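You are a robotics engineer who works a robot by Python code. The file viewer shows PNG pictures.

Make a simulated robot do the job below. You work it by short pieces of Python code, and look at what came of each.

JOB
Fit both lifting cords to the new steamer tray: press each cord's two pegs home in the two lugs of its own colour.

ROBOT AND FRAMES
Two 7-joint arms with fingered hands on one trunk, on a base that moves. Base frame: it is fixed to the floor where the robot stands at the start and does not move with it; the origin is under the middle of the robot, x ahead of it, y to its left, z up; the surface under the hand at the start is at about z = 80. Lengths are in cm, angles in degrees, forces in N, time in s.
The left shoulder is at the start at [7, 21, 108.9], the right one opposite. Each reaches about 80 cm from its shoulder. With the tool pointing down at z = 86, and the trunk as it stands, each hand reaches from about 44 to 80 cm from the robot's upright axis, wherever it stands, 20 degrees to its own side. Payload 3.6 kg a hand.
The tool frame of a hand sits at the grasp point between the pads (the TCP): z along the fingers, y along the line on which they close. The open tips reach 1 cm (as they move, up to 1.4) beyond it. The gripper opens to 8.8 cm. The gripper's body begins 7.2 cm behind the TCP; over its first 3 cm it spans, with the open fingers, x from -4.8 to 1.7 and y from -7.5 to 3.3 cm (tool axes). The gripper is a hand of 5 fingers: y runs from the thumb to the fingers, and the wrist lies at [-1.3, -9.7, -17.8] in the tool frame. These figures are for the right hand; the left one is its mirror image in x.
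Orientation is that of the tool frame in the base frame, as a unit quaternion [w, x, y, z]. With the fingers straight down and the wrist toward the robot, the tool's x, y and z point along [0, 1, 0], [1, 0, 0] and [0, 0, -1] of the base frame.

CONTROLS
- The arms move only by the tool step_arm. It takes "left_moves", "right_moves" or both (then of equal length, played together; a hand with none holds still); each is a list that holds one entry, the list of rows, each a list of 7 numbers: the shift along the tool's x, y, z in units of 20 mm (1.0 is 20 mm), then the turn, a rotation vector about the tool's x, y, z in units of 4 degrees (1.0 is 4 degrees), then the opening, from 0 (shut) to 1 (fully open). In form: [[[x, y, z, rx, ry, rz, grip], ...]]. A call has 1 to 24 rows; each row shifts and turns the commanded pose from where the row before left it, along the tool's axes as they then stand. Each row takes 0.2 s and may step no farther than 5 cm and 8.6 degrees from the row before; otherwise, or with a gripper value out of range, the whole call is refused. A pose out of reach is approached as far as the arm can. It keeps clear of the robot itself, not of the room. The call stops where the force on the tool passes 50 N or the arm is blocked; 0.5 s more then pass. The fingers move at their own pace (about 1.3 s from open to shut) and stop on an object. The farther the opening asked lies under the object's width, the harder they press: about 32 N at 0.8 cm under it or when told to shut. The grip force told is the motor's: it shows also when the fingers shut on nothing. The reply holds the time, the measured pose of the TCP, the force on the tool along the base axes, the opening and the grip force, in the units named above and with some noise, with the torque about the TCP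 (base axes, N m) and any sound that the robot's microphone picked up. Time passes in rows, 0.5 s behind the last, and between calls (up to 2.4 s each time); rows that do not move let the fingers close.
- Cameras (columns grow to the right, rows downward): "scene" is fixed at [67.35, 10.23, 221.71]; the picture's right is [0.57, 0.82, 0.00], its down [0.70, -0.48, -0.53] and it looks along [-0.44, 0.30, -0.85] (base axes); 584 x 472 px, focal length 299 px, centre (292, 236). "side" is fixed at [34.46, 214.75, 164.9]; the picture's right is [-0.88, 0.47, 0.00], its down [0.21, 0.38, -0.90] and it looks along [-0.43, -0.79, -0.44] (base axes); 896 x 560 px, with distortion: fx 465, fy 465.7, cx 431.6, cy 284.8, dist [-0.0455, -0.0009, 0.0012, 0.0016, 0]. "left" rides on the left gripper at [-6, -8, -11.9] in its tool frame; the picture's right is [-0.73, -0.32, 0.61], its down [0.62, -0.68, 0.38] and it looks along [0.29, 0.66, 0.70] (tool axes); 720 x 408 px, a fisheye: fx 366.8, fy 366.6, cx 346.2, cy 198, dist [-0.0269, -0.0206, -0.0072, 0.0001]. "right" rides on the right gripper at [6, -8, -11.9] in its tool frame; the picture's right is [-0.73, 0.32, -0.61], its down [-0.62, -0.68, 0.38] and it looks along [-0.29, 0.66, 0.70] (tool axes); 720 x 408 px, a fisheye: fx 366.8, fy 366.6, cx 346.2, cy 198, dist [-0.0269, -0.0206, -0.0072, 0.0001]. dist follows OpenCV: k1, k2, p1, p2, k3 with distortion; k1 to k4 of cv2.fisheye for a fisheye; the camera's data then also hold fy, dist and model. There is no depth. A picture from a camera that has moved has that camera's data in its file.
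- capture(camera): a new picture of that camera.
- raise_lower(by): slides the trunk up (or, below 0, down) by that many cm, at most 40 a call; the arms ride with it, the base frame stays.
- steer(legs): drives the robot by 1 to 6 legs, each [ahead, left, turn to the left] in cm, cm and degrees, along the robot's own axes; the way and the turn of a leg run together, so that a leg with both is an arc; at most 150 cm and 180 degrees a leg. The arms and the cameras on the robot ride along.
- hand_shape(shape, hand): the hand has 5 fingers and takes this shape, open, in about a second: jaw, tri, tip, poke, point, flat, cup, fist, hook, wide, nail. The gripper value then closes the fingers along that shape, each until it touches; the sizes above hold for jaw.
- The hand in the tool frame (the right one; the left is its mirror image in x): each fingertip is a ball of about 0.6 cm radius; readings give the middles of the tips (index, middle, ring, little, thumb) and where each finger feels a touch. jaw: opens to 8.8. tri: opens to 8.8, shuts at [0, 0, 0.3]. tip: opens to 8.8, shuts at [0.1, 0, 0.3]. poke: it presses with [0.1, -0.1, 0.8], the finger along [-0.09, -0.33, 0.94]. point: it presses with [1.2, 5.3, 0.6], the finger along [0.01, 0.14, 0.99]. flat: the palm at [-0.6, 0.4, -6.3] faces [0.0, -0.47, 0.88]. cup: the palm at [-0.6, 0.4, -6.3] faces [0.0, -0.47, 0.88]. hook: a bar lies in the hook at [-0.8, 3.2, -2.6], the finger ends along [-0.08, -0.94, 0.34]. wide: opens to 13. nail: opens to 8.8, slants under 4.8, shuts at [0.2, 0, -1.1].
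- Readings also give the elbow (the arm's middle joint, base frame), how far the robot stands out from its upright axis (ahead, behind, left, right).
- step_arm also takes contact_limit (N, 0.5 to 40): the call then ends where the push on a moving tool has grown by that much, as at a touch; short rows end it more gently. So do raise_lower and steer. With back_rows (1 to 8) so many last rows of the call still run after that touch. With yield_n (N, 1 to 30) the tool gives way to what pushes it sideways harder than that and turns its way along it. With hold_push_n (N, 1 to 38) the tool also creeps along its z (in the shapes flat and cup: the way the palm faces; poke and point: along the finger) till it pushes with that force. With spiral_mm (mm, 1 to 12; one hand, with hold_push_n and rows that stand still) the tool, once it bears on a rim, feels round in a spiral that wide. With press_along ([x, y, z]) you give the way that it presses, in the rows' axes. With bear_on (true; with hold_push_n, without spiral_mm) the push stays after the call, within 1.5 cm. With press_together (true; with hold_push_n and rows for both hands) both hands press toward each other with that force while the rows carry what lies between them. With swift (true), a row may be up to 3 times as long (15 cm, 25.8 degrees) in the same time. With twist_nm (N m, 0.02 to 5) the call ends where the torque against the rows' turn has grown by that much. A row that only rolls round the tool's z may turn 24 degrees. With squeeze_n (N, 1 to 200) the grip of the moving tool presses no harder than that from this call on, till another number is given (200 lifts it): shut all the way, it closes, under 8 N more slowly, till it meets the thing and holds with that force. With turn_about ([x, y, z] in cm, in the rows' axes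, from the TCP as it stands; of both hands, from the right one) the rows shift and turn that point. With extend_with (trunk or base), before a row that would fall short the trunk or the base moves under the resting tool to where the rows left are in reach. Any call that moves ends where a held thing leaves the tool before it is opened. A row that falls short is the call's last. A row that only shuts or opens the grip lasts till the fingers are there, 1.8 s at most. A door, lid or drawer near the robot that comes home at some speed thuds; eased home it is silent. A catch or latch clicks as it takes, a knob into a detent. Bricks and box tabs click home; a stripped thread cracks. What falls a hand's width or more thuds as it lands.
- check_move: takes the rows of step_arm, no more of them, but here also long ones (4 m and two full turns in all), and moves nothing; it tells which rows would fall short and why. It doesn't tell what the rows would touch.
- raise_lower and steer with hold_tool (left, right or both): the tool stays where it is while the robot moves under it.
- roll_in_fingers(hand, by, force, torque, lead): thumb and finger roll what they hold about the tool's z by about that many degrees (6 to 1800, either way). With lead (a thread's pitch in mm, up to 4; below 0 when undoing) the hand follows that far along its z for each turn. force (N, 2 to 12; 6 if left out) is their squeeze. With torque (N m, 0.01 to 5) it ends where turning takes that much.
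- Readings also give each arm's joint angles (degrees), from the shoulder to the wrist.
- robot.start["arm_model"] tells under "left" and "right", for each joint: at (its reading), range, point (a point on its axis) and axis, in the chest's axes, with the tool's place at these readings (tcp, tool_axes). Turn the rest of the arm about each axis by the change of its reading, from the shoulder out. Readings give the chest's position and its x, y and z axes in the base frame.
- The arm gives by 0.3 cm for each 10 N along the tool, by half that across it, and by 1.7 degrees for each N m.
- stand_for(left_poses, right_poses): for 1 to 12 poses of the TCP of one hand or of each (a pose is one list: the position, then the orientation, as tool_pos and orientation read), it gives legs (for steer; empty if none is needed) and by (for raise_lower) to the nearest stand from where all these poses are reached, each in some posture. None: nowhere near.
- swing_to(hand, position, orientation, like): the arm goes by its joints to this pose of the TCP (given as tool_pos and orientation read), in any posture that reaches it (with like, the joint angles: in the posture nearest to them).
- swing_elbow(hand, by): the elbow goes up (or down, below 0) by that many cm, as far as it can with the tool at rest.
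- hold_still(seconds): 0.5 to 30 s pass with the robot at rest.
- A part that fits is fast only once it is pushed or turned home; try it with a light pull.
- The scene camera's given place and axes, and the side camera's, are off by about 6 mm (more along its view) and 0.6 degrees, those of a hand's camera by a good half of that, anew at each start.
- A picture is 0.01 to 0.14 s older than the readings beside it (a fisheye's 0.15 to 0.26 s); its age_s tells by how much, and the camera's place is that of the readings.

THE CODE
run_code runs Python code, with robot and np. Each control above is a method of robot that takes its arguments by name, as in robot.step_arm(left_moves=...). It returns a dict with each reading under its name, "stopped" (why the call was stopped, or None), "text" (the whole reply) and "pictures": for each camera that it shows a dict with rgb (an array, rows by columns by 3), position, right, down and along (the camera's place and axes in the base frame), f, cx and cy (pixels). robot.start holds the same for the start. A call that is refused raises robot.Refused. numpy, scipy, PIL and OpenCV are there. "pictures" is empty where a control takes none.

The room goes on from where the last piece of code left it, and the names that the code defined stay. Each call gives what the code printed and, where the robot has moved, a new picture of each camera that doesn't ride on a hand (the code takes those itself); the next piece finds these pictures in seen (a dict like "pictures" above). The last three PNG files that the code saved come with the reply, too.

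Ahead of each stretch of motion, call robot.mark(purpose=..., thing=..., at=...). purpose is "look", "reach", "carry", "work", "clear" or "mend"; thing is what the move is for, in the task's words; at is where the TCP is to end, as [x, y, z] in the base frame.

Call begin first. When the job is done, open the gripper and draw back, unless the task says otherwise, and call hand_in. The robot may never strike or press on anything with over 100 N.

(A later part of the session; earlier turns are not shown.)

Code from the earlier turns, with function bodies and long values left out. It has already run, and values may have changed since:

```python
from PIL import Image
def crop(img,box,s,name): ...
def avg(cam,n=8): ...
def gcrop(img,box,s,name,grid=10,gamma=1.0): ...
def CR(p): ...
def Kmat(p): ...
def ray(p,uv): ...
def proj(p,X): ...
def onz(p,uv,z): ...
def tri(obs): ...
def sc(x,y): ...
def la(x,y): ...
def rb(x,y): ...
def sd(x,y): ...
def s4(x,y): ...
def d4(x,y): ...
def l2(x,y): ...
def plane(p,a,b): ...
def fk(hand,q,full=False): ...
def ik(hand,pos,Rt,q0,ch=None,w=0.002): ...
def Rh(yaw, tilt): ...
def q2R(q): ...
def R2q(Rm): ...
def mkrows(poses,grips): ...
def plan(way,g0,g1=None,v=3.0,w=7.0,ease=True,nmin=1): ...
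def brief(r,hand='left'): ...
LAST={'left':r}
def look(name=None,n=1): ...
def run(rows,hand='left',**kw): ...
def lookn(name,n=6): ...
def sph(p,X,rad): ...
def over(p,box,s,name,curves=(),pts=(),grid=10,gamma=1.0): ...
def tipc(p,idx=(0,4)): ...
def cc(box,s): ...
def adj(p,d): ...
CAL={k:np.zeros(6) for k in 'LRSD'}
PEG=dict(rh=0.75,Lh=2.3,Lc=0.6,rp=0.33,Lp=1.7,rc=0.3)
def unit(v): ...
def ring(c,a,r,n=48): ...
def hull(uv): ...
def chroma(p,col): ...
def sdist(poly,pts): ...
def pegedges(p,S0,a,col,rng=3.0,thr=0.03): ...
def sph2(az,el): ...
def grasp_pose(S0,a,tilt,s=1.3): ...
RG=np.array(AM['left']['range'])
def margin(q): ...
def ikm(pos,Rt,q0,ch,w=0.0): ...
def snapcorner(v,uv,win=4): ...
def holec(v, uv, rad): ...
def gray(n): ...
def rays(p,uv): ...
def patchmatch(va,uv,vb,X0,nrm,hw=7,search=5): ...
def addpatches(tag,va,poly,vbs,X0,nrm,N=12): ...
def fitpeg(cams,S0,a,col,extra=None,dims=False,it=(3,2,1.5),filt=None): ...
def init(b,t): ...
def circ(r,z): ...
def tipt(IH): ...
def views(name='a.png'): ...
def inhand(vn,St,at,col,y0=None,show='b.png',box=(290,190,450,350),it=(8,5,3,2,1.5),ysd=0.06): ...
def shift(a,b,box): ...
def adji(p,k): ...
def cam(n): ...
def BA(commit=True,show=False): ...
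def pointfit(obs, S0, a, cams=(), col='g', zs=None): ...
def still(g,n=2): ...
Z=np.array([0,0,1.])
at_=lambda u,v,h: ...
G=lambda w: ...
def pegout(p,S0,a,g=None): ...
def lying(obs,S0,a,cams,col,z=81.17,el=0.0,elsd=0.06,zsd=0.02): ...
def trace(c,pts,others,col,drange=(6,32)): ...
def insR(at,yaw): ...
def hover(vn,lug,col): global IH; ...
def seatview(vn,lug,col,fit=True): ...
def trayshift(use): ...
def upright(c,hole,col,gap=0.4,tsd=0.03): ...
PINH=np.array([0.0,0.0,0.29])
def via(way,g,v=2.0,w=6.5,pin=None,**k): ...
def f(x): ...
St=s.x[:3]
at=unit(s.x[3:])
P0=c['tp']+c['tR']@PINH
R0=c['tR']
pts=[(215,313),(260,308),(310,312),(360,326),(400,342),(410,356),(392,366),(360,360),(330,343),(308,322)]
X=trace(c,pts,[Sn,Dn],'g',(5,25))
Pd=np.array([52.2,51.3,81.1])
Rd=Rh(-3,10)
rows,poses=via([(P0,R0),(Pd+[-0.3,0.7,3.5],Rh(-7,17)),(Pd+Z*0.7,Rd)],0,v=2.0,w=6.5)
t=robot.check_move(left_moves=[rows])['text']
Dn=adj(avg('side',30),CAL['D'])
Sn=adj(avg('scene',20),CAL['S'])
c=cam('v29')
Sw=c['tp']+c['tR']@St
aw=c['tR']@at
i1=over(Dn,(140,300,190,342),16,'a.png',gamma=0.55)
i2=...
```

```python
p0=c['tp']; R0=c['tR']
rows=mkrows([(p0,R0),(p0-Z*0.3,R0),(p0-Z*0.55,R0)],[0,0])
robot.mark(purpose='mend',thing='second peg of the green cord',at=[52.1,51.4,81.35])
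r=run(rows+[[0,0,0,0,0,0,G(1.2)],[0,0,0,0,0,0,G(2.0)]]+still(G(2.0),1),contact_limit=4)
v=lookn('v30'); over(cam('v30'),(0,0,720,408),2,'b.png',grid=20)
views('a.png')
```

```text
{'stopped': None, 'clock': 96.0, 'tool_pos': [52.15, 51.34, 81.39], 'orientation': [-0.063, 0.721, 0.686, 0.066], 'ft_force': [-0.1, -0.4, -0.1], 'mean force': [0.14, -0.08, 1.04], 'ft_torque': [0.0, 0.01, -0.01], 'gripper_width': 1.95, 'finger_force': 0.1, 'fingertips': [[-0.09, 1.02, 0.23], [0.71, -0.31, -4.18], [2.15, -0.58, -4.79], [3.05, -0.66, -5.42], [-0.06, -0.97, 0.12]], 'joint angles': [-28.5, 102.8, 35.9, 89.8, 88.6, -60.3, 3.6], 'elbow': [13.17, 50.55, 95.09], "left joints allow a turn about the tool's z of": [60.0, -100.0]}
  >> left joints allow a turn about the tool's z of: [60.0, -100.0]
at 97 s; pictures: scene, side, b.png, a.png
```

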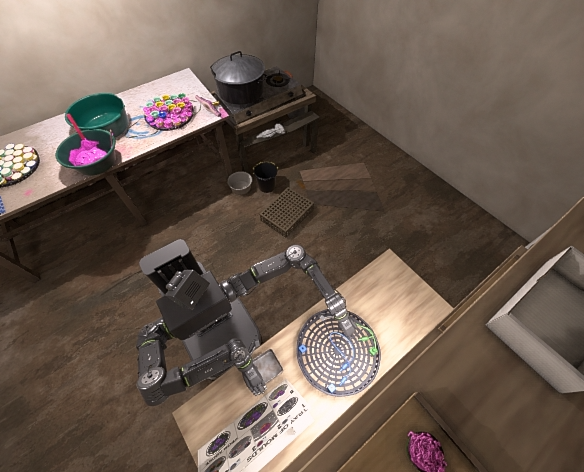

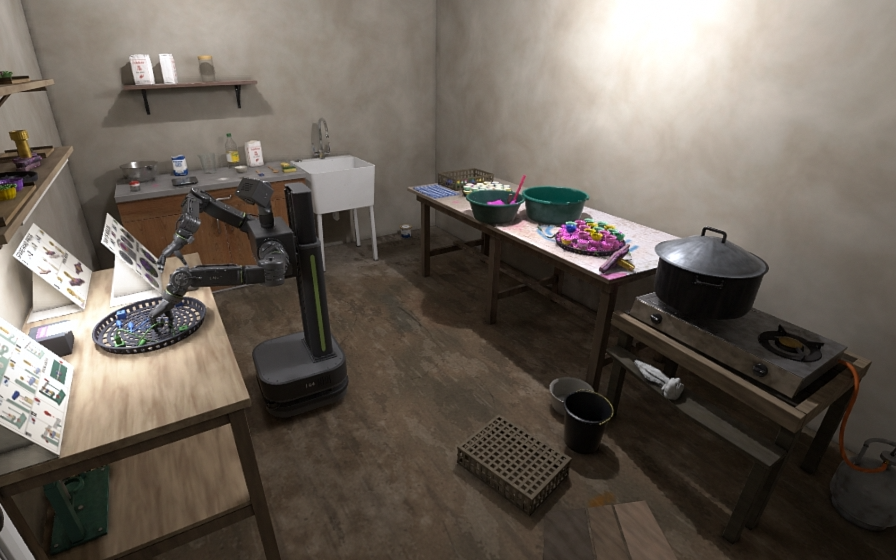

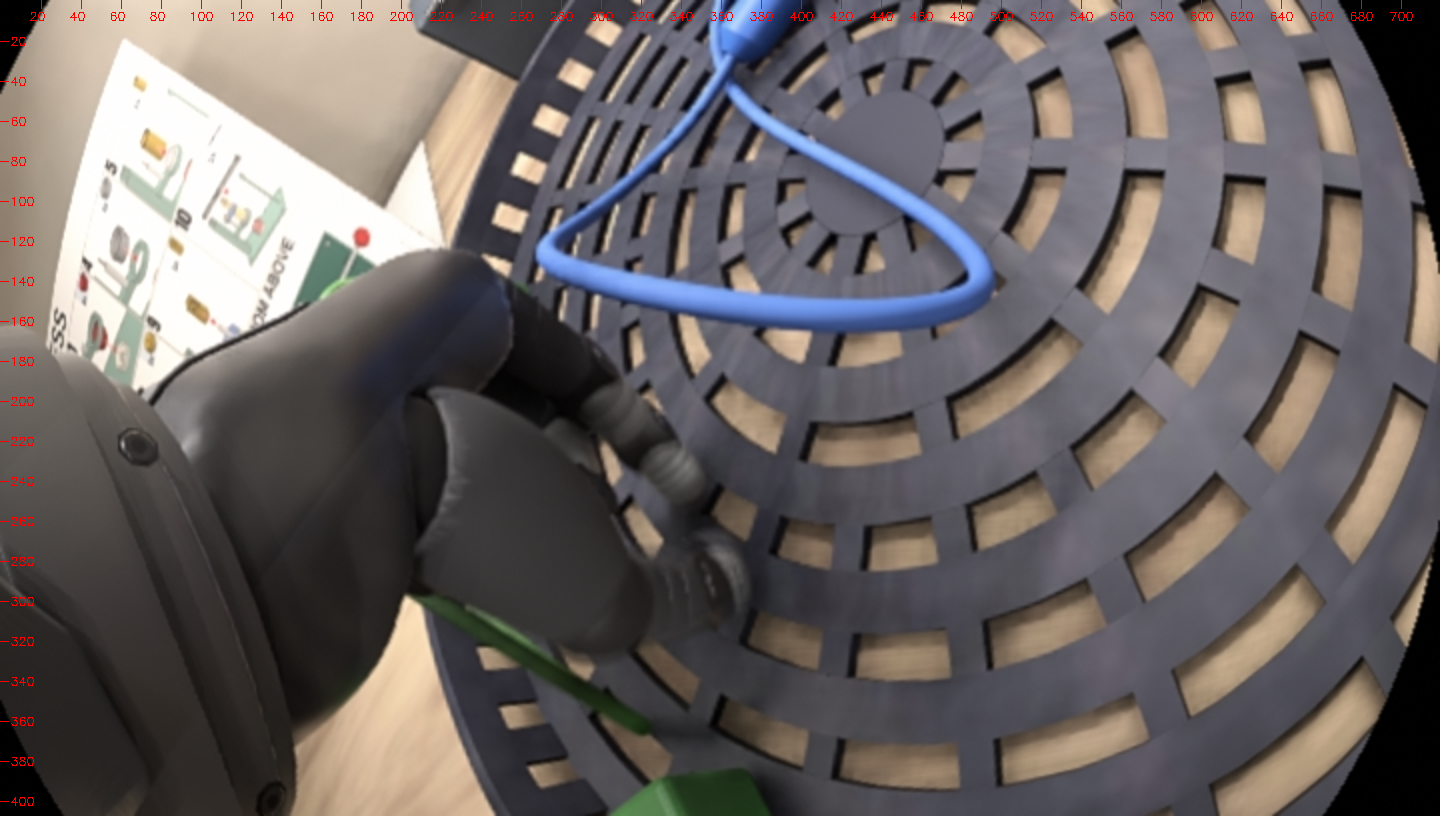

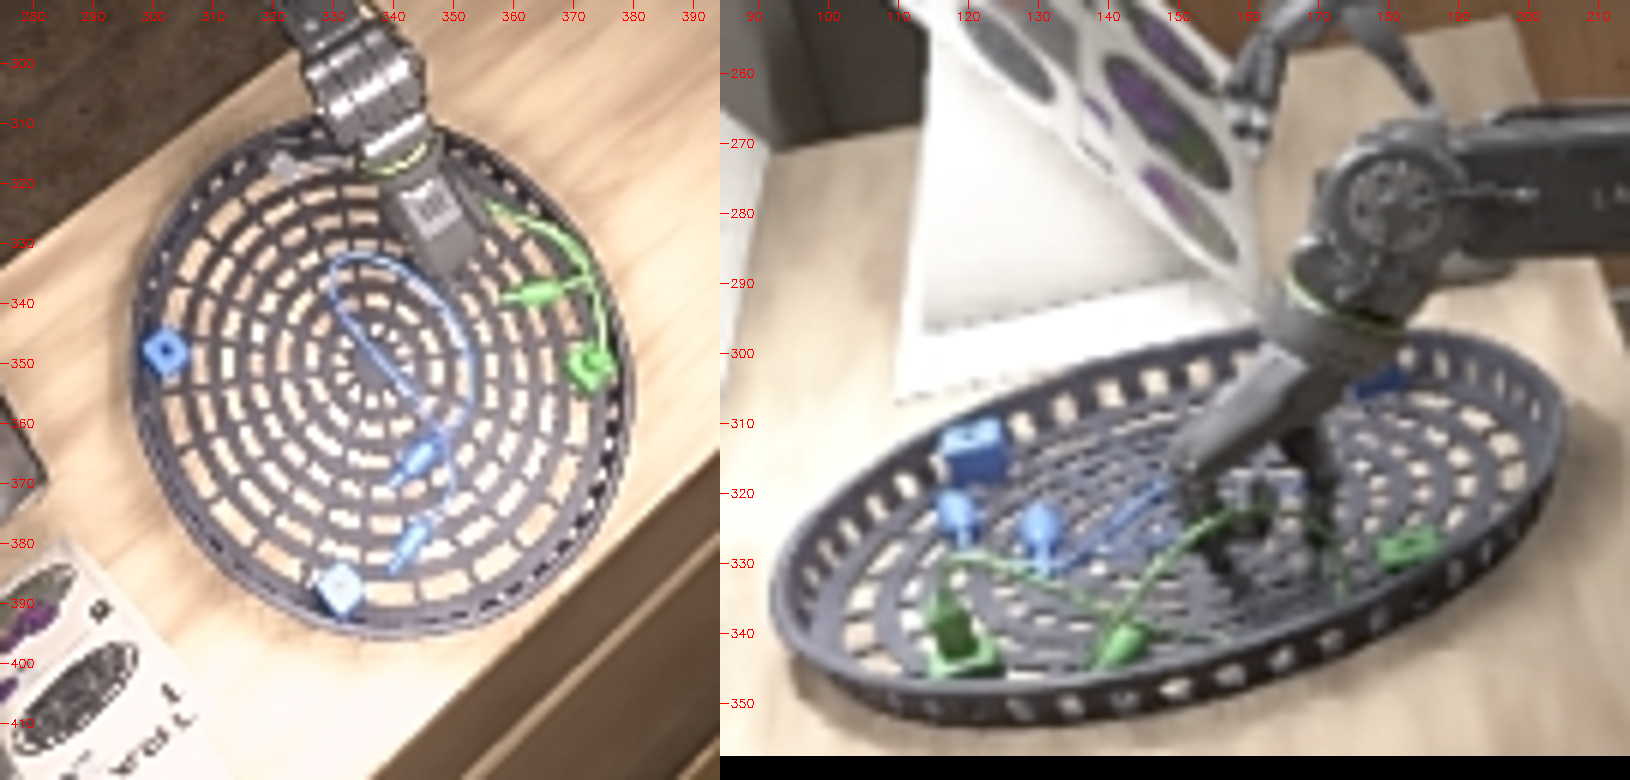

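```python
Dn=adj(avg('side',24),CAL['D']); Sn=adj(avg('scene',24),CAL['S'])
b=onz(Sn,(367.3,338.0),81.2); t_=onz(Sn,(357.5,339.2),81.2); print(b,t_)
S1,a1=init(b,t_)
S1,a1=lying([],S1,a1,[Sn,Dn],'g',z=81.2,el=0.0,elsd=0.15,zsd=0.05)
print('yaw',np.degrees(np.arctan2(a1[0],-a1[1])))
over(Sn,(345,315,385,360),18,'c.png',pegout(Sn,S1,a1),gamma=0.8)
over(Dn,(110,315,180,355),18,'a.png',pegout(Dn,S1,a1),gamma=0.6)
```

```text
[60.18 57.75 81.2 ] [58.04 53.71 81.2 ]
fit S [58.68 55.18 81.15] a [-0.53 -0.84 -0.05] med res 0.43 29 
yaw -32.245202162223684
at 97 s; pictures: c.png, a.png
```

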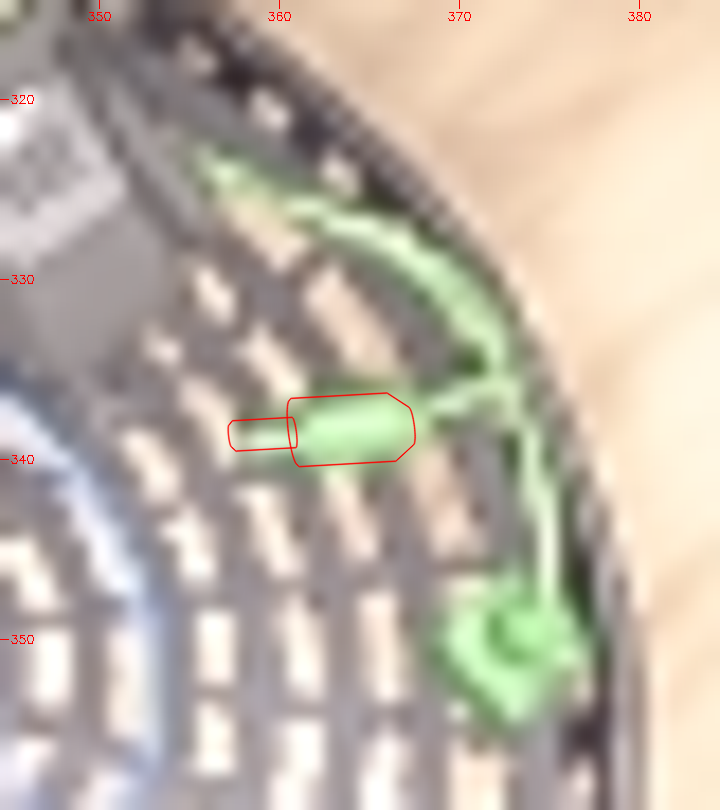

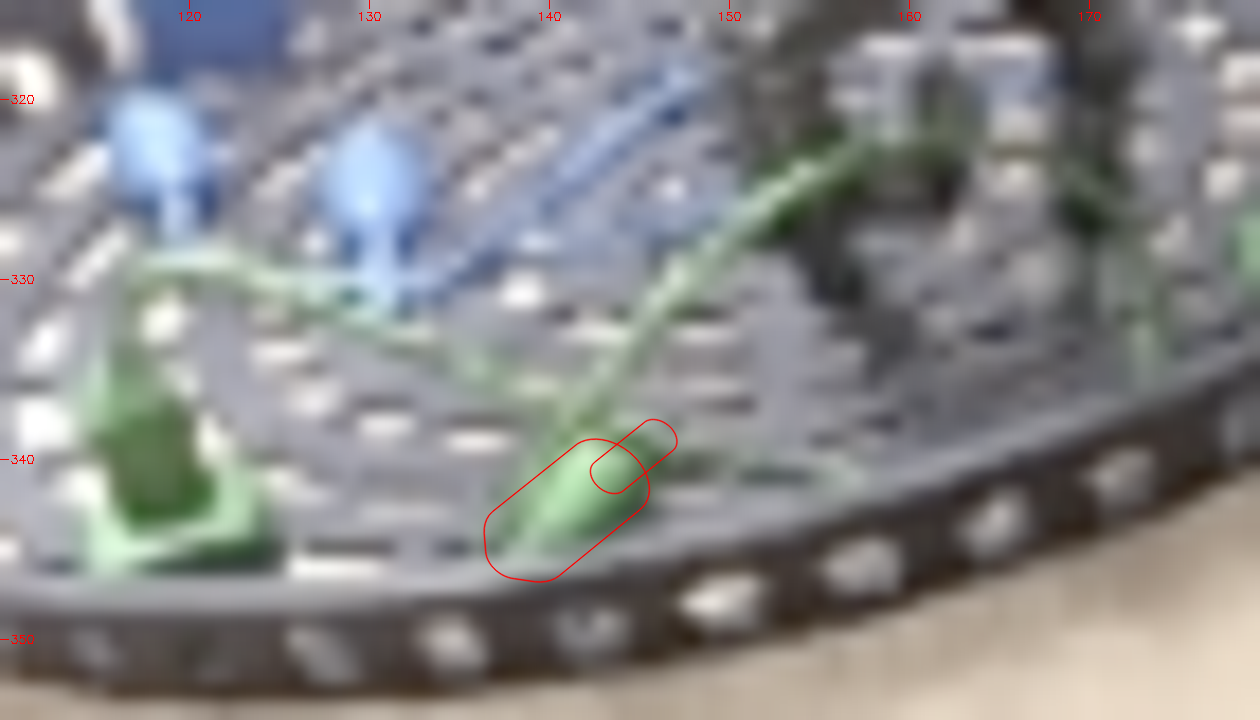

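```python
c=cam('v30'); P0=c['tp']+c['tR']@PINH; R0=c['tR']
a1h=unit(a1*[1,1,0]); Pg=S1-a1h*1.3; Pg[2]=81.2; Rg=Rh(-31,2)
pre=Pg+a1h*1.8+Z*2.4
way=[(P0,R0),(np.array([54.2,51.8,83.8]),Rh(-12,10)),(pre,Rh(-31,5))]
rows,poses=via(way,0,v=2.0,w=6.0)
gs=np.linspace(G(2.0),G(3.0),len(rows)); rows=[r_[:6]+[float(g)] for r_,g in zip(rows,gs)]
rows2,_=via([(pre,Rh(-31,5)),(Pg,Rh(-31,-5))],G(3.0))
t=robot.check_move(left_moves=[rows+rows2])['text']; print(len(rows),t[:80]); assert t.startswith('every')
robot.mark(purpose='mend',thing='second peg of the green cord',at=[float(x) for x in Pg])
r=run(rows+still(G(3.0),1))
v=lookn('v31'); c=cam('v31'); over(c,(0,0,720,408),2,'b.png',pegout(c,S1,a1),grid=20)
Sn,Dn=views('a.png')
```

```text
7 left hand would fall short: row 8, 9 (row 8: joint 1, 6 at its end (1 is at the 
Traceback (most recent call last):
  File "code81", line 8, in <module>
    t=robot.check_move(left_moves=[rows+rows2])['text']; print(len(rows),t[:80]); assert t.startswith('every')
                                                                                         ~~~~~~~~~~~~^^^^^^^^^
AssertionError
at 97 s; pictures: scene, side
```

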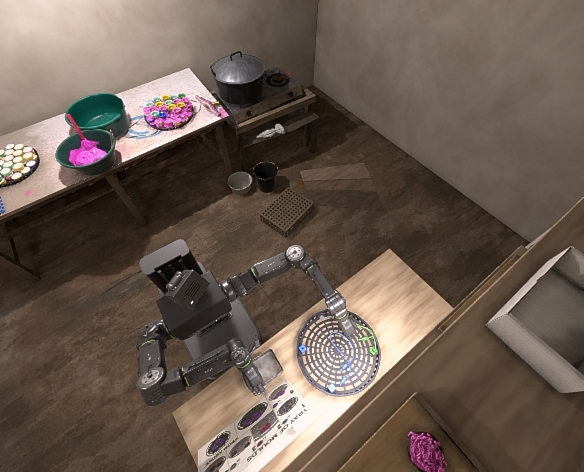

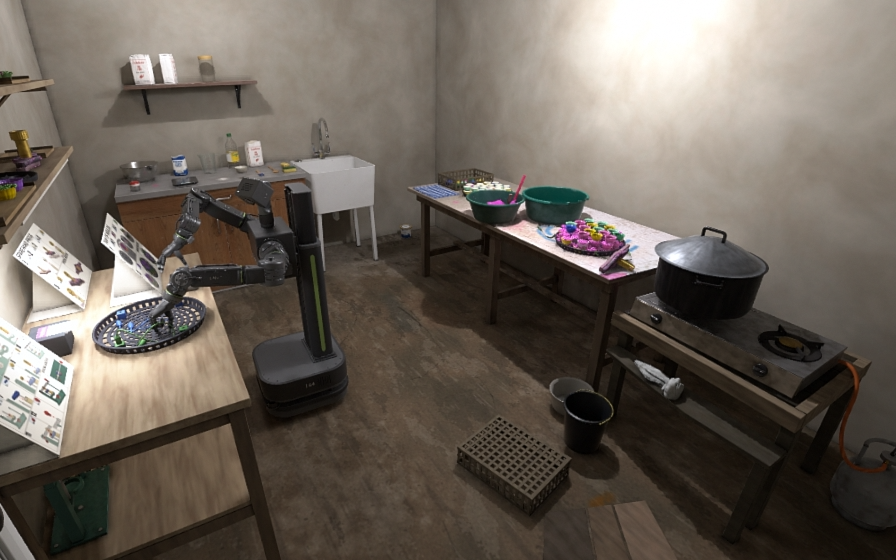

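```python
print(t)
q=np.array(LAST['left']['left_joint angles']); ch=np.array(LAST['left']['chest position'])
for tl in(10,5,2,0,-3):
    Rg=Rh(-31,tl)
    rows2,_=via([(pre,Rh(-31,5)),(Pg,Rg)],G(3.0))
    print(tl,robot.check_move(left_moves=[rows+rows2])['text'].split('\n')[0][:250])
for dch in([0,0,0],[0,0,5],[0,0,10],[0,0,-5],[5,0,0],[0,7,0],[5,5,0]):
    o=[]
    for tl in(5,-3,-10):
        Rg=Rh(-31,tl); qq,e=ikm(Pg-Rg@PINH,Rg,q,ch+dch); o.append((tl,np.minimum(qq-RG[:,0],RG[:,1]-qq).min().round(0),e.round(2)))
    print(dch,[tuple(map(float,x)) for x in o])
```

```text
left hand would fall short: row 8, 9 (row 8: joint 1, 6 at its end (1 is at the shoulder); short by 0.7 cm and 2.0 degrees; no clear posture reaches the last pose from here; it does with the base 7.1 cm ahead and 7.1 to the left; it does with the tool turned by [26.0, -16.0, 0.0] degrees about the base axes; with extend_with the robot looks for a place from which the rows are in reach)
left fingertips at the last pose, as now bent (base frame): [[60.7, 55.3, 81.3], [59.6, 57.2, 85.6], [60.1, 58.6, 86.1], [60.5, 59.5, 86.6], [58.0, 57.0, 81.3]]
10 every row is in reach
5 every row is in reach
2 left hand would fall short: row 9 (row 9: joint 1, 5 at its end (1 is at the shoulder); short by 1.3 cm and 1.0 degrees; the last pose is in reach with the trunk moved by 5.0 cm; with extend_with the robot looks for a place from which the rows are in
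0 left hand would fall short: row 9 (row 9: joint 1, 5, 6 at its end (1 is at the shoulder); short by 1.5 cm and 2.0 degrees; no clear posture reaches the last pose from here; it does with the base 10.0 cm ahead and 0.0 to the left; it does with the to
-3 left hand would fall short: row 8, 9 (row 8: joint 1, 6 at its end (1 is at the shoulder); short by 0.6 cm and 2.0 degrees; no clear posture reaches the last pose from here; it does with the base 10.0 cm ahead and 0.0 to the left; it does with the to
[0, 0, 0] [(5.0, 1.0, 0.32), (-3.0, 1.0, 2.32), (-10.0, 1.0, 4.05)]
[0, 0, 5] [(5.0, 1.0, 0.43), (-3.0, 1.0, 2.45), (-10.0, 1.0, 4.23)]
[0, 0, 10] [(5.0, 1.0, 1.26), (-3.0, 1.0, 3.26), (-10.0, 1.0, 5.03)]
[0, 0, -5] [(5.0, 1.0, 1.0), (-3.0, 1.0, 3.1), (-10.0, 1.0, 4.99)]
[5, 0, 0] [(5.0, 16.0, 0.01), (-3.0, 3.0, 0.03), (-10.0, 1.0, 1.68)]
[0, 7, 0] [(5.0, 16.0, 0.01), (-3.0, 6.0, 0.02), (-10.0, 1.0, 0.44)]
[5, 5, 0] [(5.0, 23.0, 0.0), (-3.0, 14.0, 0.01), (-10.0, 5.0, 0.02)]
at 97 s; pictures: scene, side
```

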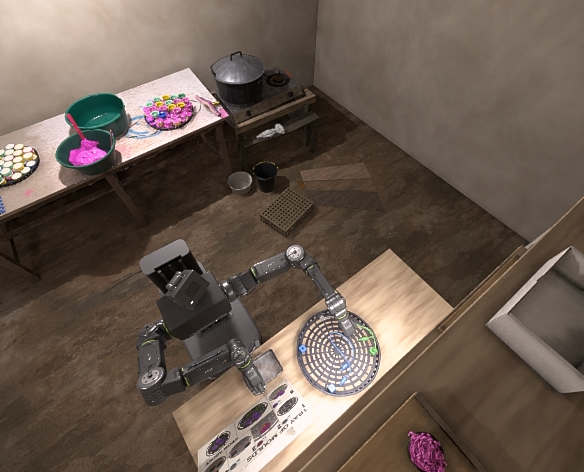

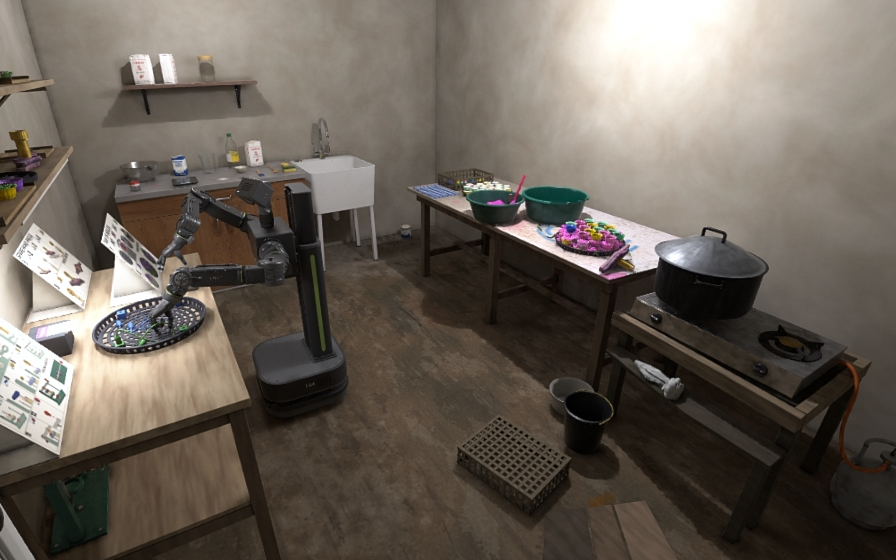

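```python
way=[(P0,R0),(np.array([54.2,51.8,83.8]),Rh(-12,10)),(pre,Rh(-30,9))]
rows,poses=via(way,0,v=2.0,w=6.0)
gs=np.linspace(G(2.0),G(3.0),len(rows)); rows=[r_[:6]+[float(g)] for r_,g in zip(rows,gs)]
rows2,_=via([(pre,Rh(-30,9)),(Pg,Rh(-31,7))],G(3.0))
t=robot.check_move(left_moves=[rows+rows2])['text']; print(len(rows),t[:80]); assert t.startswith('every')
robot.mark(purpose='mend',thing='second peg of the green cord',at=[float(x) for x in Pg])
r=run(rows+still(G(3.0),1))
v=lookn('v31'); c=cam('v31'); over(c,(0,0,720,408),2,'b.png',pegout(c,S1,a1),grid=20)
Sn,Dn=views('a.png')
```

```text
6 every row is in reach
left fingertips at the last pose, as now bent (base frame)
{'stopped': None, 'clock': 98.4, 'tool_pos': [58.43, 54.62, 84.03], 'orientation': [-0.04, 0.864, 0.497, 0.069], 'ft_force': [0.7, 0.3, -0.1], 'ft_torque': [-0.02, 0.01, 0.03], 'gripper_width': 2.77, 'finger_force': 0.1, 'fingertips': [[0.05, 2.19, 0.37], [0.81, -0.24, -4.0], [2.06, -0.61, -4.7], [2.97, -0.66, -5.22], [0.03, -2.23, 0.24]], 'joint angles': [-54.6, 121.0, 50.8, 45.5, 131.5, -66.5, -55.5], 'elbow': [22.1, 46.09, 97.33], "left joints allow a turn about the tool's z of": [10.0, -130.0]}
  >> left joints allow a turn about the tool's z of: [10.0, -130.0]
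at 98 s; pictures: scene, side, b.png, a.png
```

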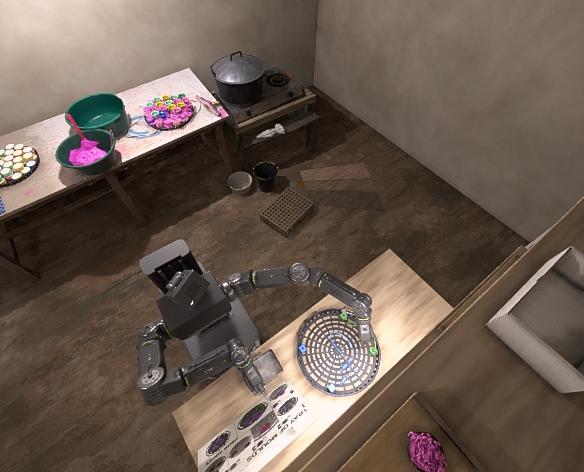

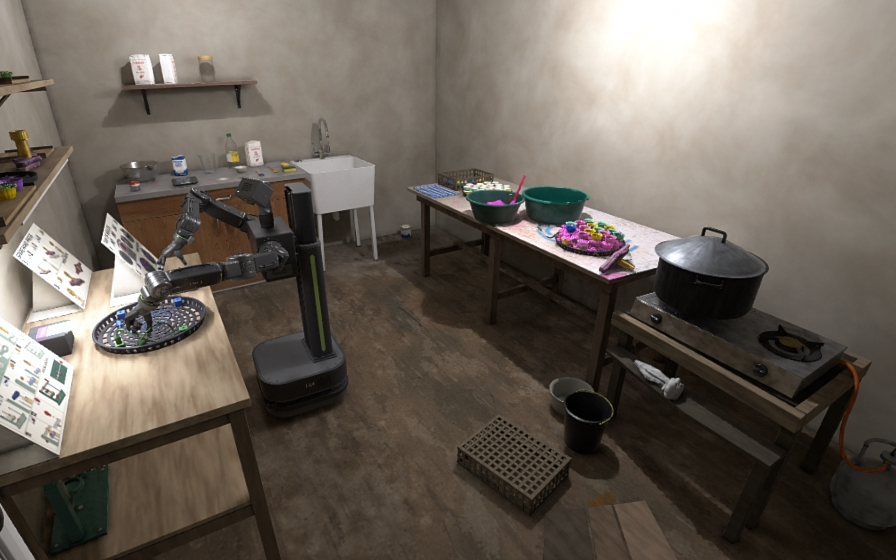

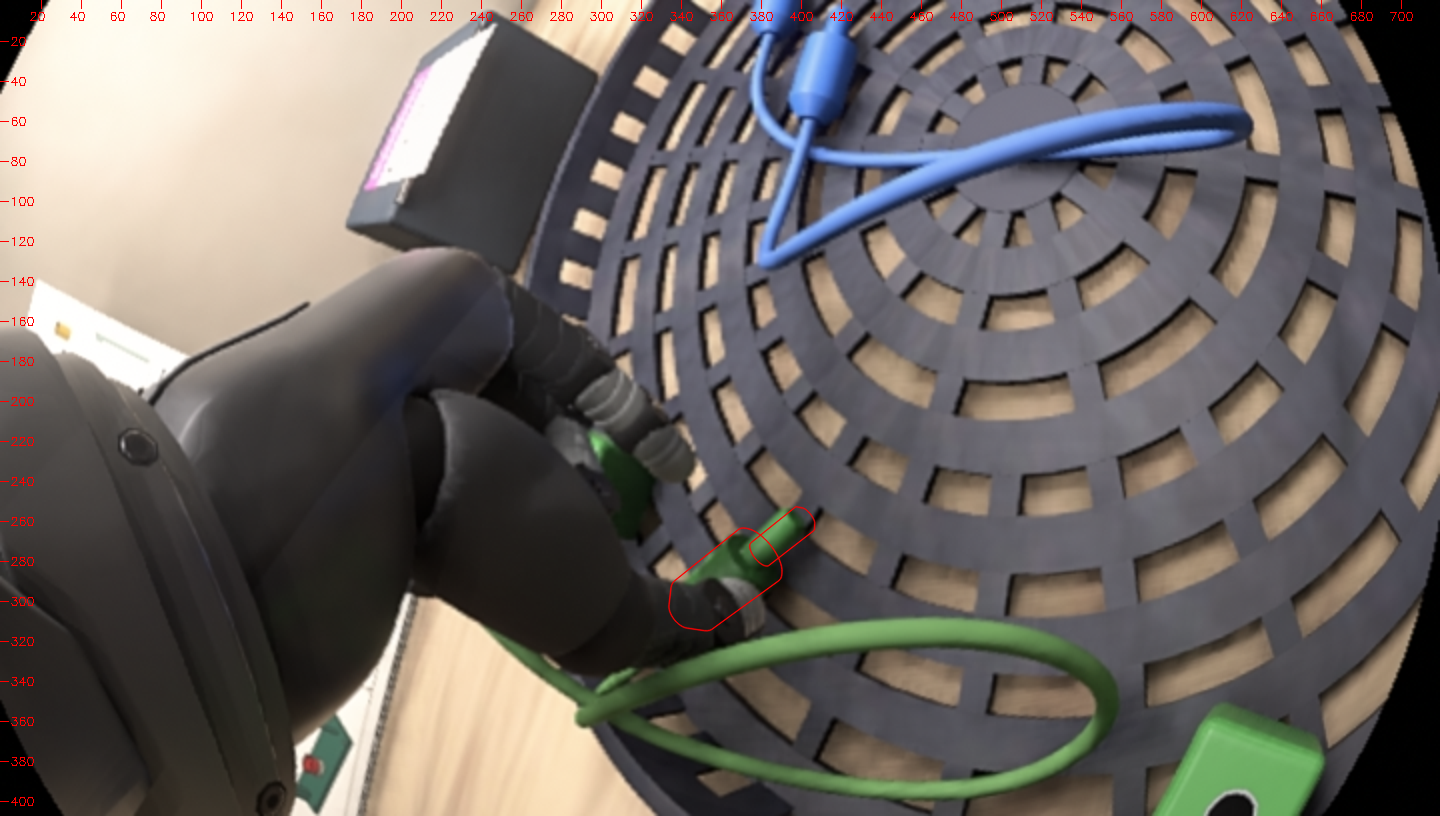

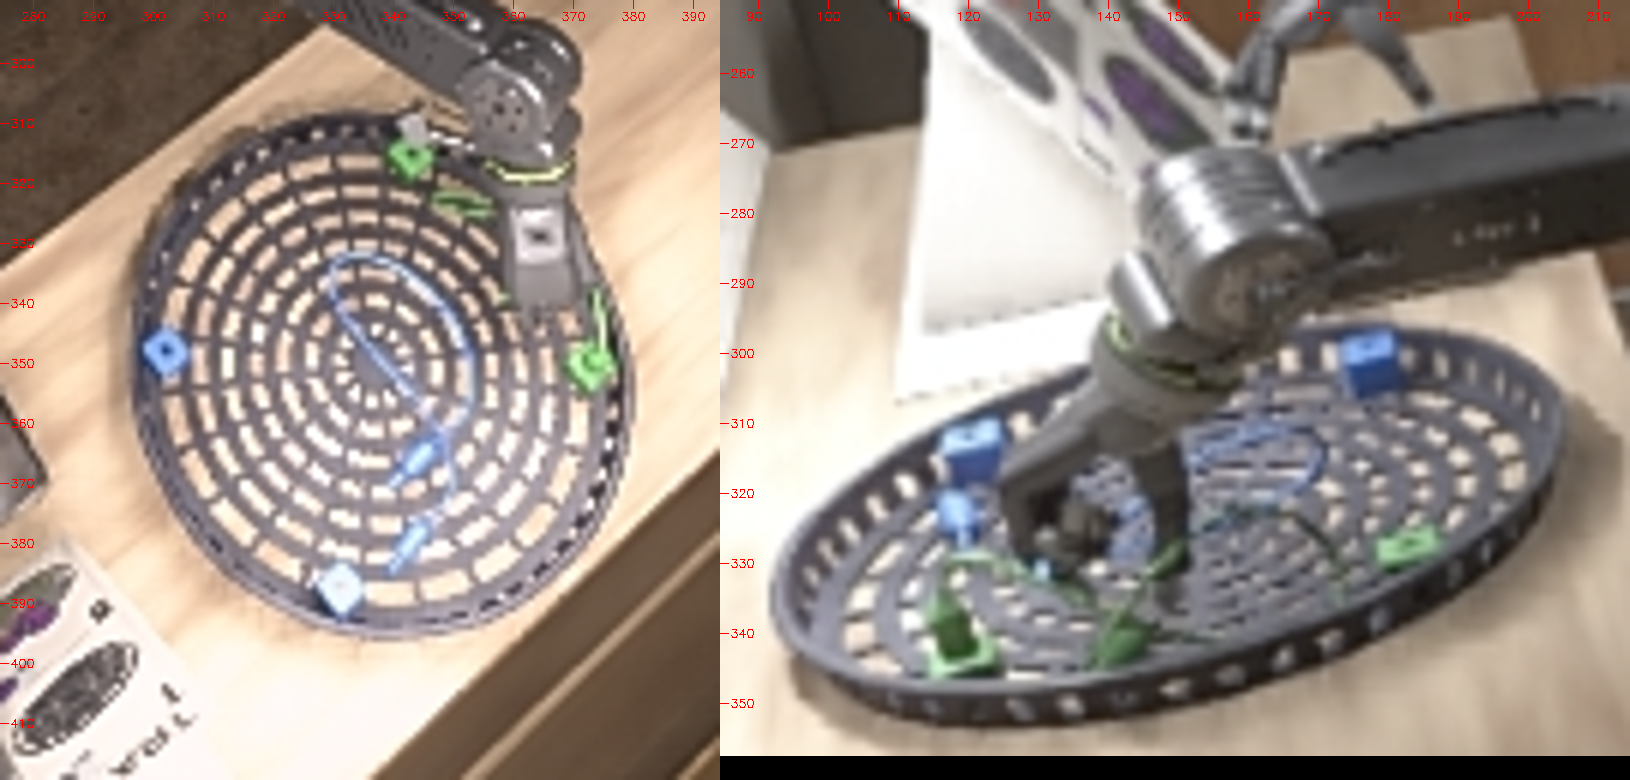

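```python
Dn=adj(avg('side',24),CAL['D'])
over(c,(335,240,425,320),11,'c.png',gamma=0.55)
obs=[(c,PEG['Lp'],np.array([396.5,259.5]),1.5)]
S2,a2=lying(obs,S1,a1,[c,Dn],'g',z=81.22,el=0.0,elsd=0.12,zsd=0.06)
print('yaw',np.degrees(np.arctan2(a2[0],-a2[1])))
over(c,(335,240,425,320),11,'b.png',pegout(c,S2,a2),gamma=0.55)
over(Dn,(125,325,160,355),26,'a.png',pegout(Dn,S2,a2),gamma=0.6)
```

```text
fit S [58.69 55.36 81.3 ] a [-0.49 -0.87  0.04] med res 0.44 101 
yaw -29.445594409806265
at 98 s; pictures: c.png, b.png, a.png
```

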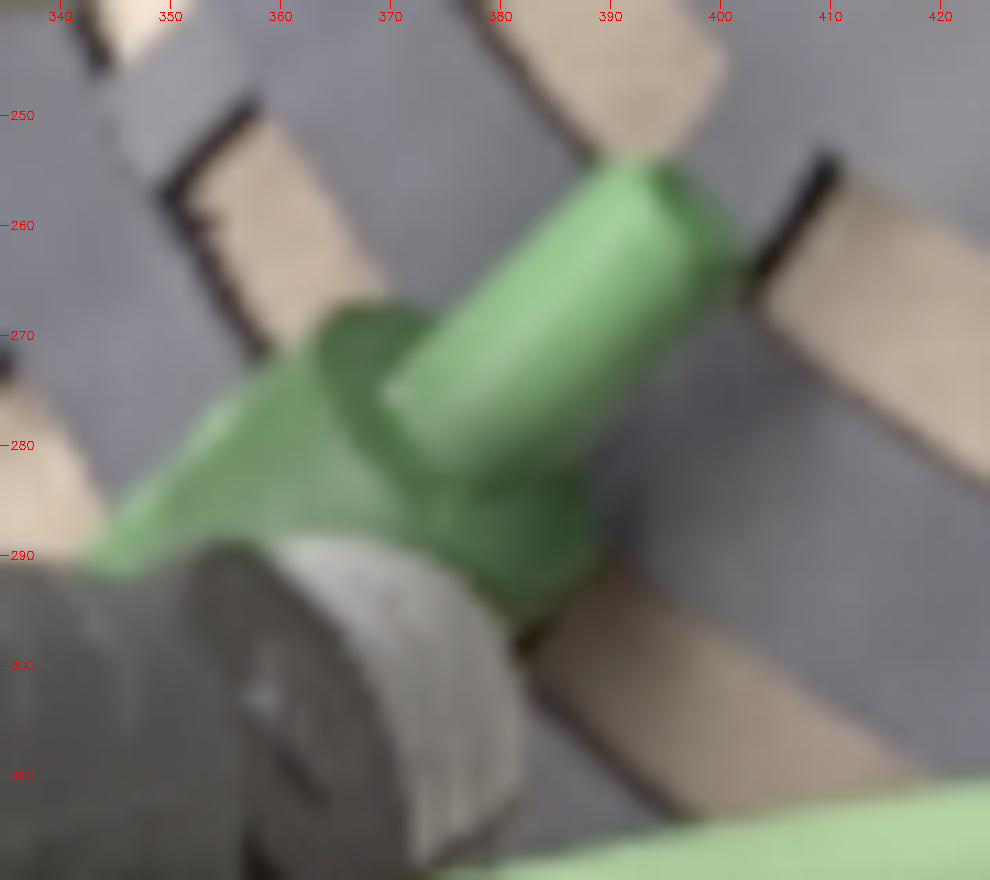

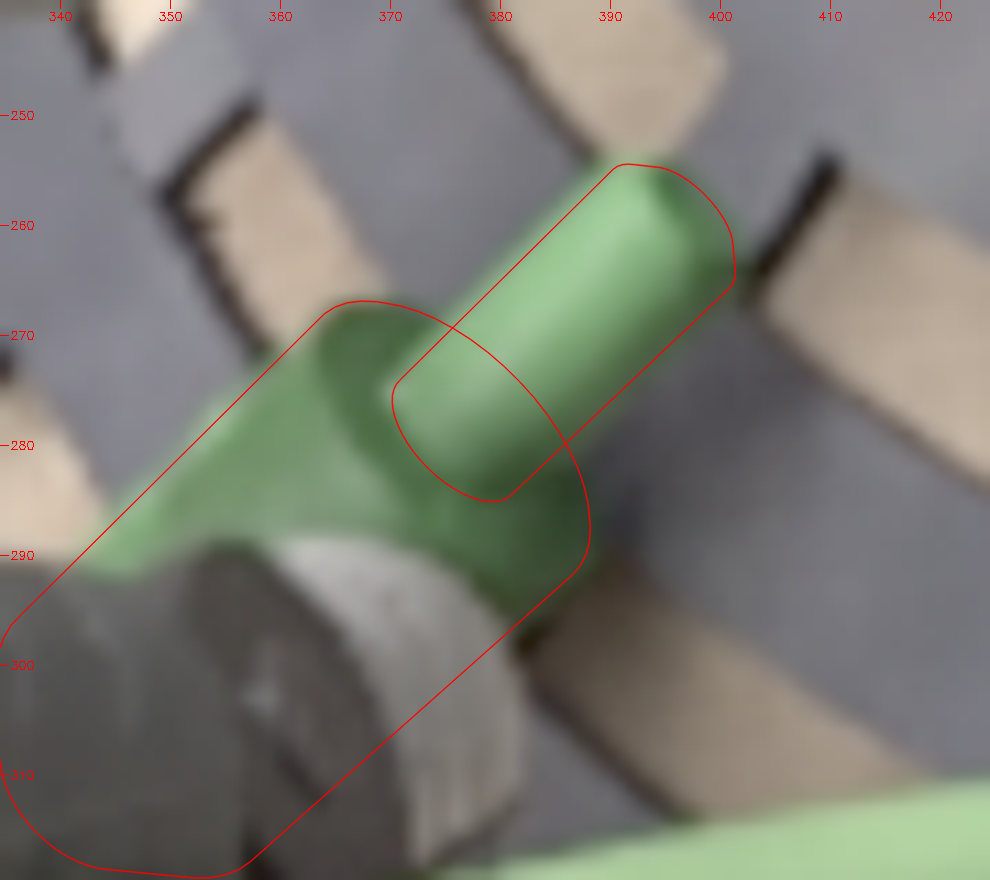

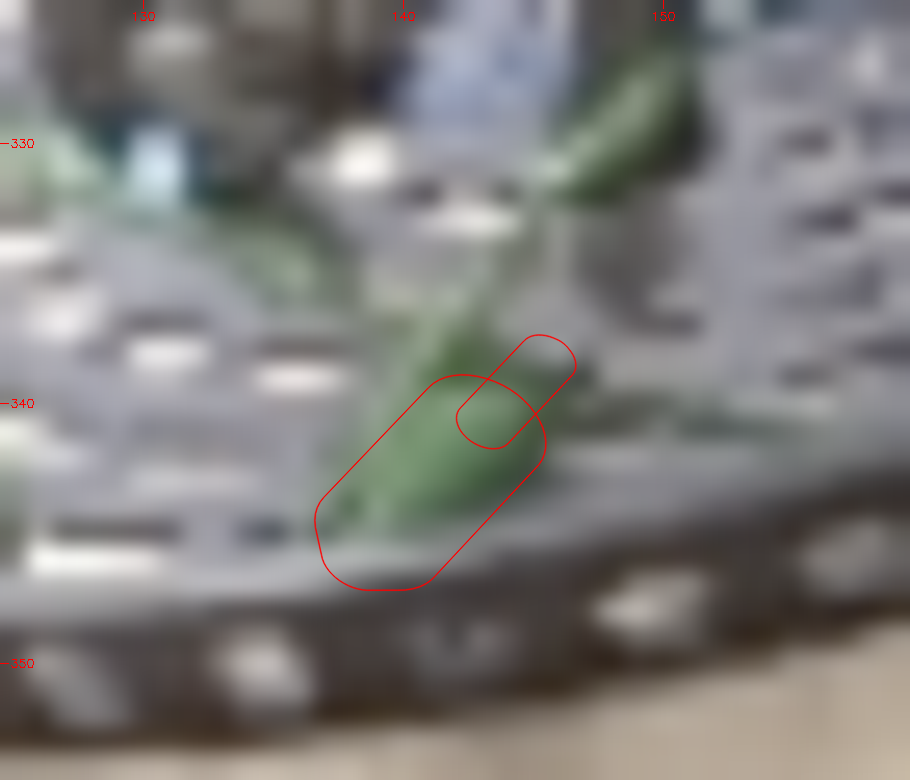

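```python
Pg=S2-a2*1.3; Pg[2]=81.25; Rg=Rh(-29.5,7); P0=c['tp']+c['tR']@PINH
rows,poses=via([(P0,c['tR']),(Pg+Z*0.9+unit(a2*[1,1,0])*0.3,Rh(-29.5,7.5)),(Pg,Rg)],G(3.0),v=1.2)
t=robot.check_move(left_moves=[rows])['text']; print(len(rows),t[:80]); assert t.startswith('every')
r=run(rows+still(G(3.0),1),contact_limit=4)
v=lookn('v32'); c=cam('v32'); over(c,(280,190,440,330),7,'b.png',pegout(c,S2,a2),gamma=0.6)
print('tips',[(c['tp']+c['tR']@c['tips'][i]).round(2) for i in(0,4)],'target',Pg)
```

```text
4 every row is in reach
left fingertips at the last pose, as now bent (base frame)
{'stopped': None, 'clock': 100.2, 'tool_pos': [59.18, 56.51, 81.51], 'orientation': [-0.027, 0.862, 0.504, 0.052], 'ft_force': [-0.7, -1.7, 1.0], 'ft_torque': [0.04, -0.04, 0.01], 'gripper_width': 2.79, 'finger_force': 0.1, 'fingertips': [[0.05, 2.19, 0.37], [0.81, -0.24, -4.0], [2.06, -0.61, -4.7], [2.97, -0.66, -5.22], [0.03, -2.23, 0.24]], 'joint angles': [-64.5, 125.5, 54.4, 30.9, 138.5, -70.0, -62.8], 'elbow': [25.63, 44.59, 95.99], "left joints allow a turn about the tool's z of": [0.0, -130.0]}
  >> left joints allow a turn about the tool's z of: [0.0, -130.0]
tips [array([61.19, 55.45, 81.15]), array([57.32, 57.58, 81.25])] target [59.33 56.49 81.25]
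at 100 s; pictures: scene, side, b.png
```

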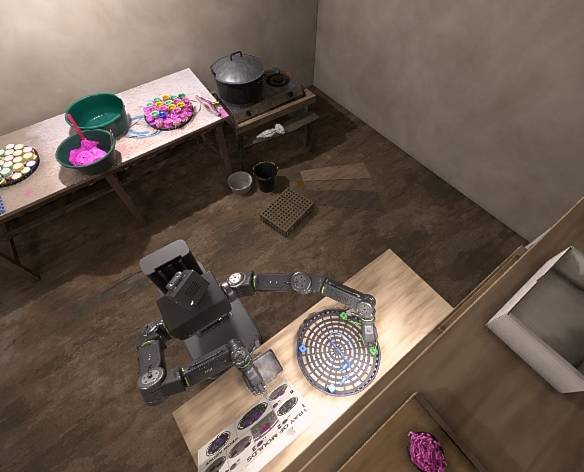

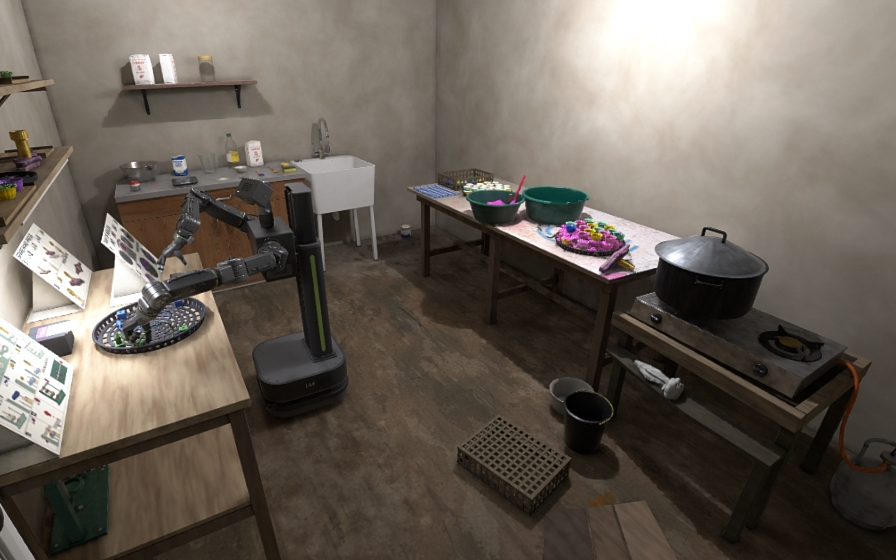

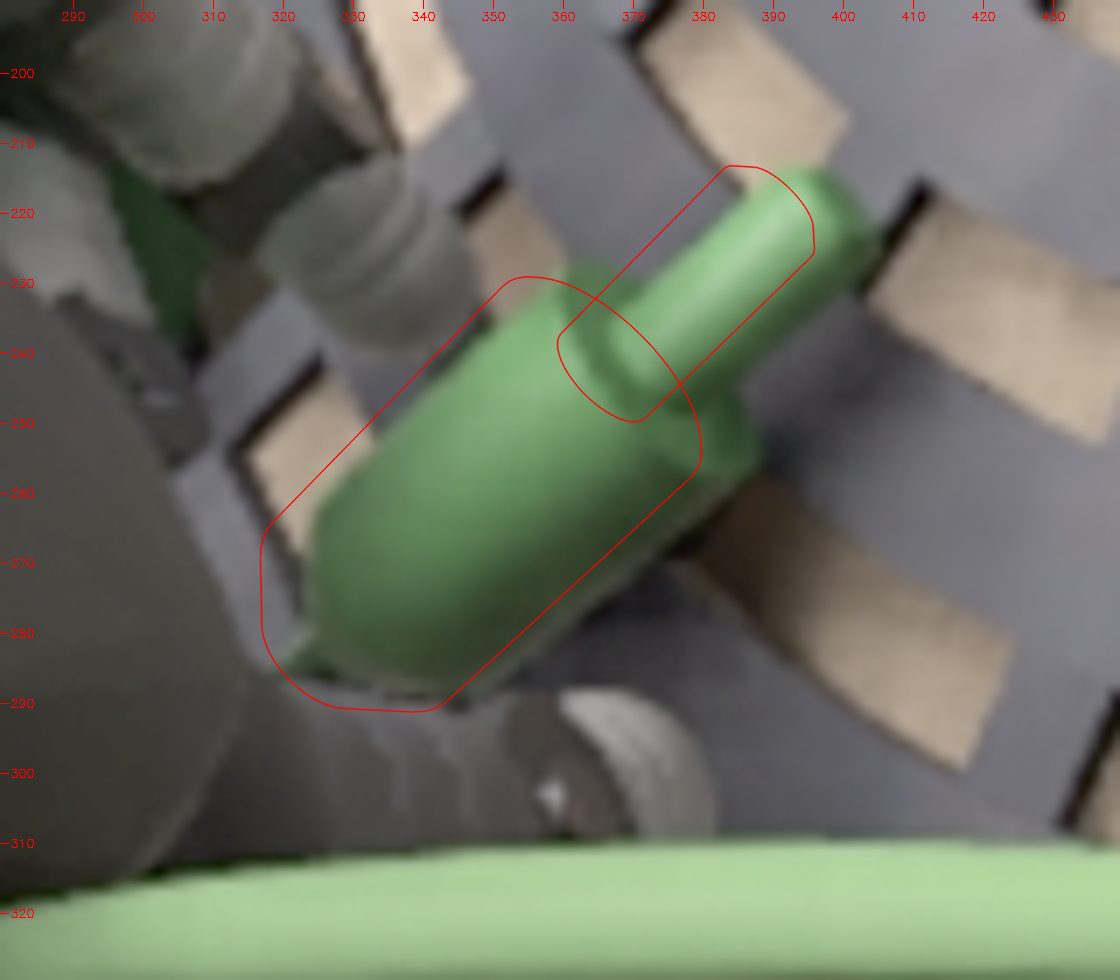

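```python
v=lookn('v32'); c=cam('v32'); c1=cam('v31'); print(c['tp'])
for u1,u2 in[((402.5,266),(402.5,233)),((409.5,254),(411,216)),((357.5,249),(351,214))]:
    print(onz(c1,u1,80.3),onz(c,u2,80.3))
obs=[(c,PEG['Lp'],np.array([398.5,220.5]),1.5)]
S3,a3=lying(obs,S2+a2*0.3,a2,[c],'g',z=81.22,el=0.0,elsd=0.12,zsd=0.3)
S3,a3=lying(obs,S2+a2*0.3,a2,[c],'g',z=81.22,el=0.0,elsd=0.12,zsd=0.03)
print('yaw',np.degrees(np.arctan2(a3[0],-a3[1])))
over(c,(280,190,440,330),7,'b.png',pegout(c,S3,a3),[proj(c,c['tp']+c['tR']@c['tips'][i]) for i in(0,4)],gamma=0.6)
pc=c['tp']+c['tR']@((c['tips'][0]+c['tips'][4])/2); d=pc-S3; print('s',d@a3,'off',d-a3*(d@a3))
```

```text
[59.23 56.44 81.5 ]
[58.25 54.31 80.3 ] [57.89 54.34 80.3 ]
[58.13 53.6  80.3 ] [57.84 53.53 80.3 ]
[61.72 54.65 80.3 ] [61.38 54.56 80.3 ]
fit S [58.47 55.17 81.15] a [-0.59 -0.8   0.11] med res 0.54 150 
fit S [58.28 55.16 81.37] a [-0.6  -0.79  0.13] med res 0.59 151 
yaw -37.34963361685683
s -1.6714959817991553 off [-0.03  0.03  0.05]
at 100 s; pictures: b.png
```

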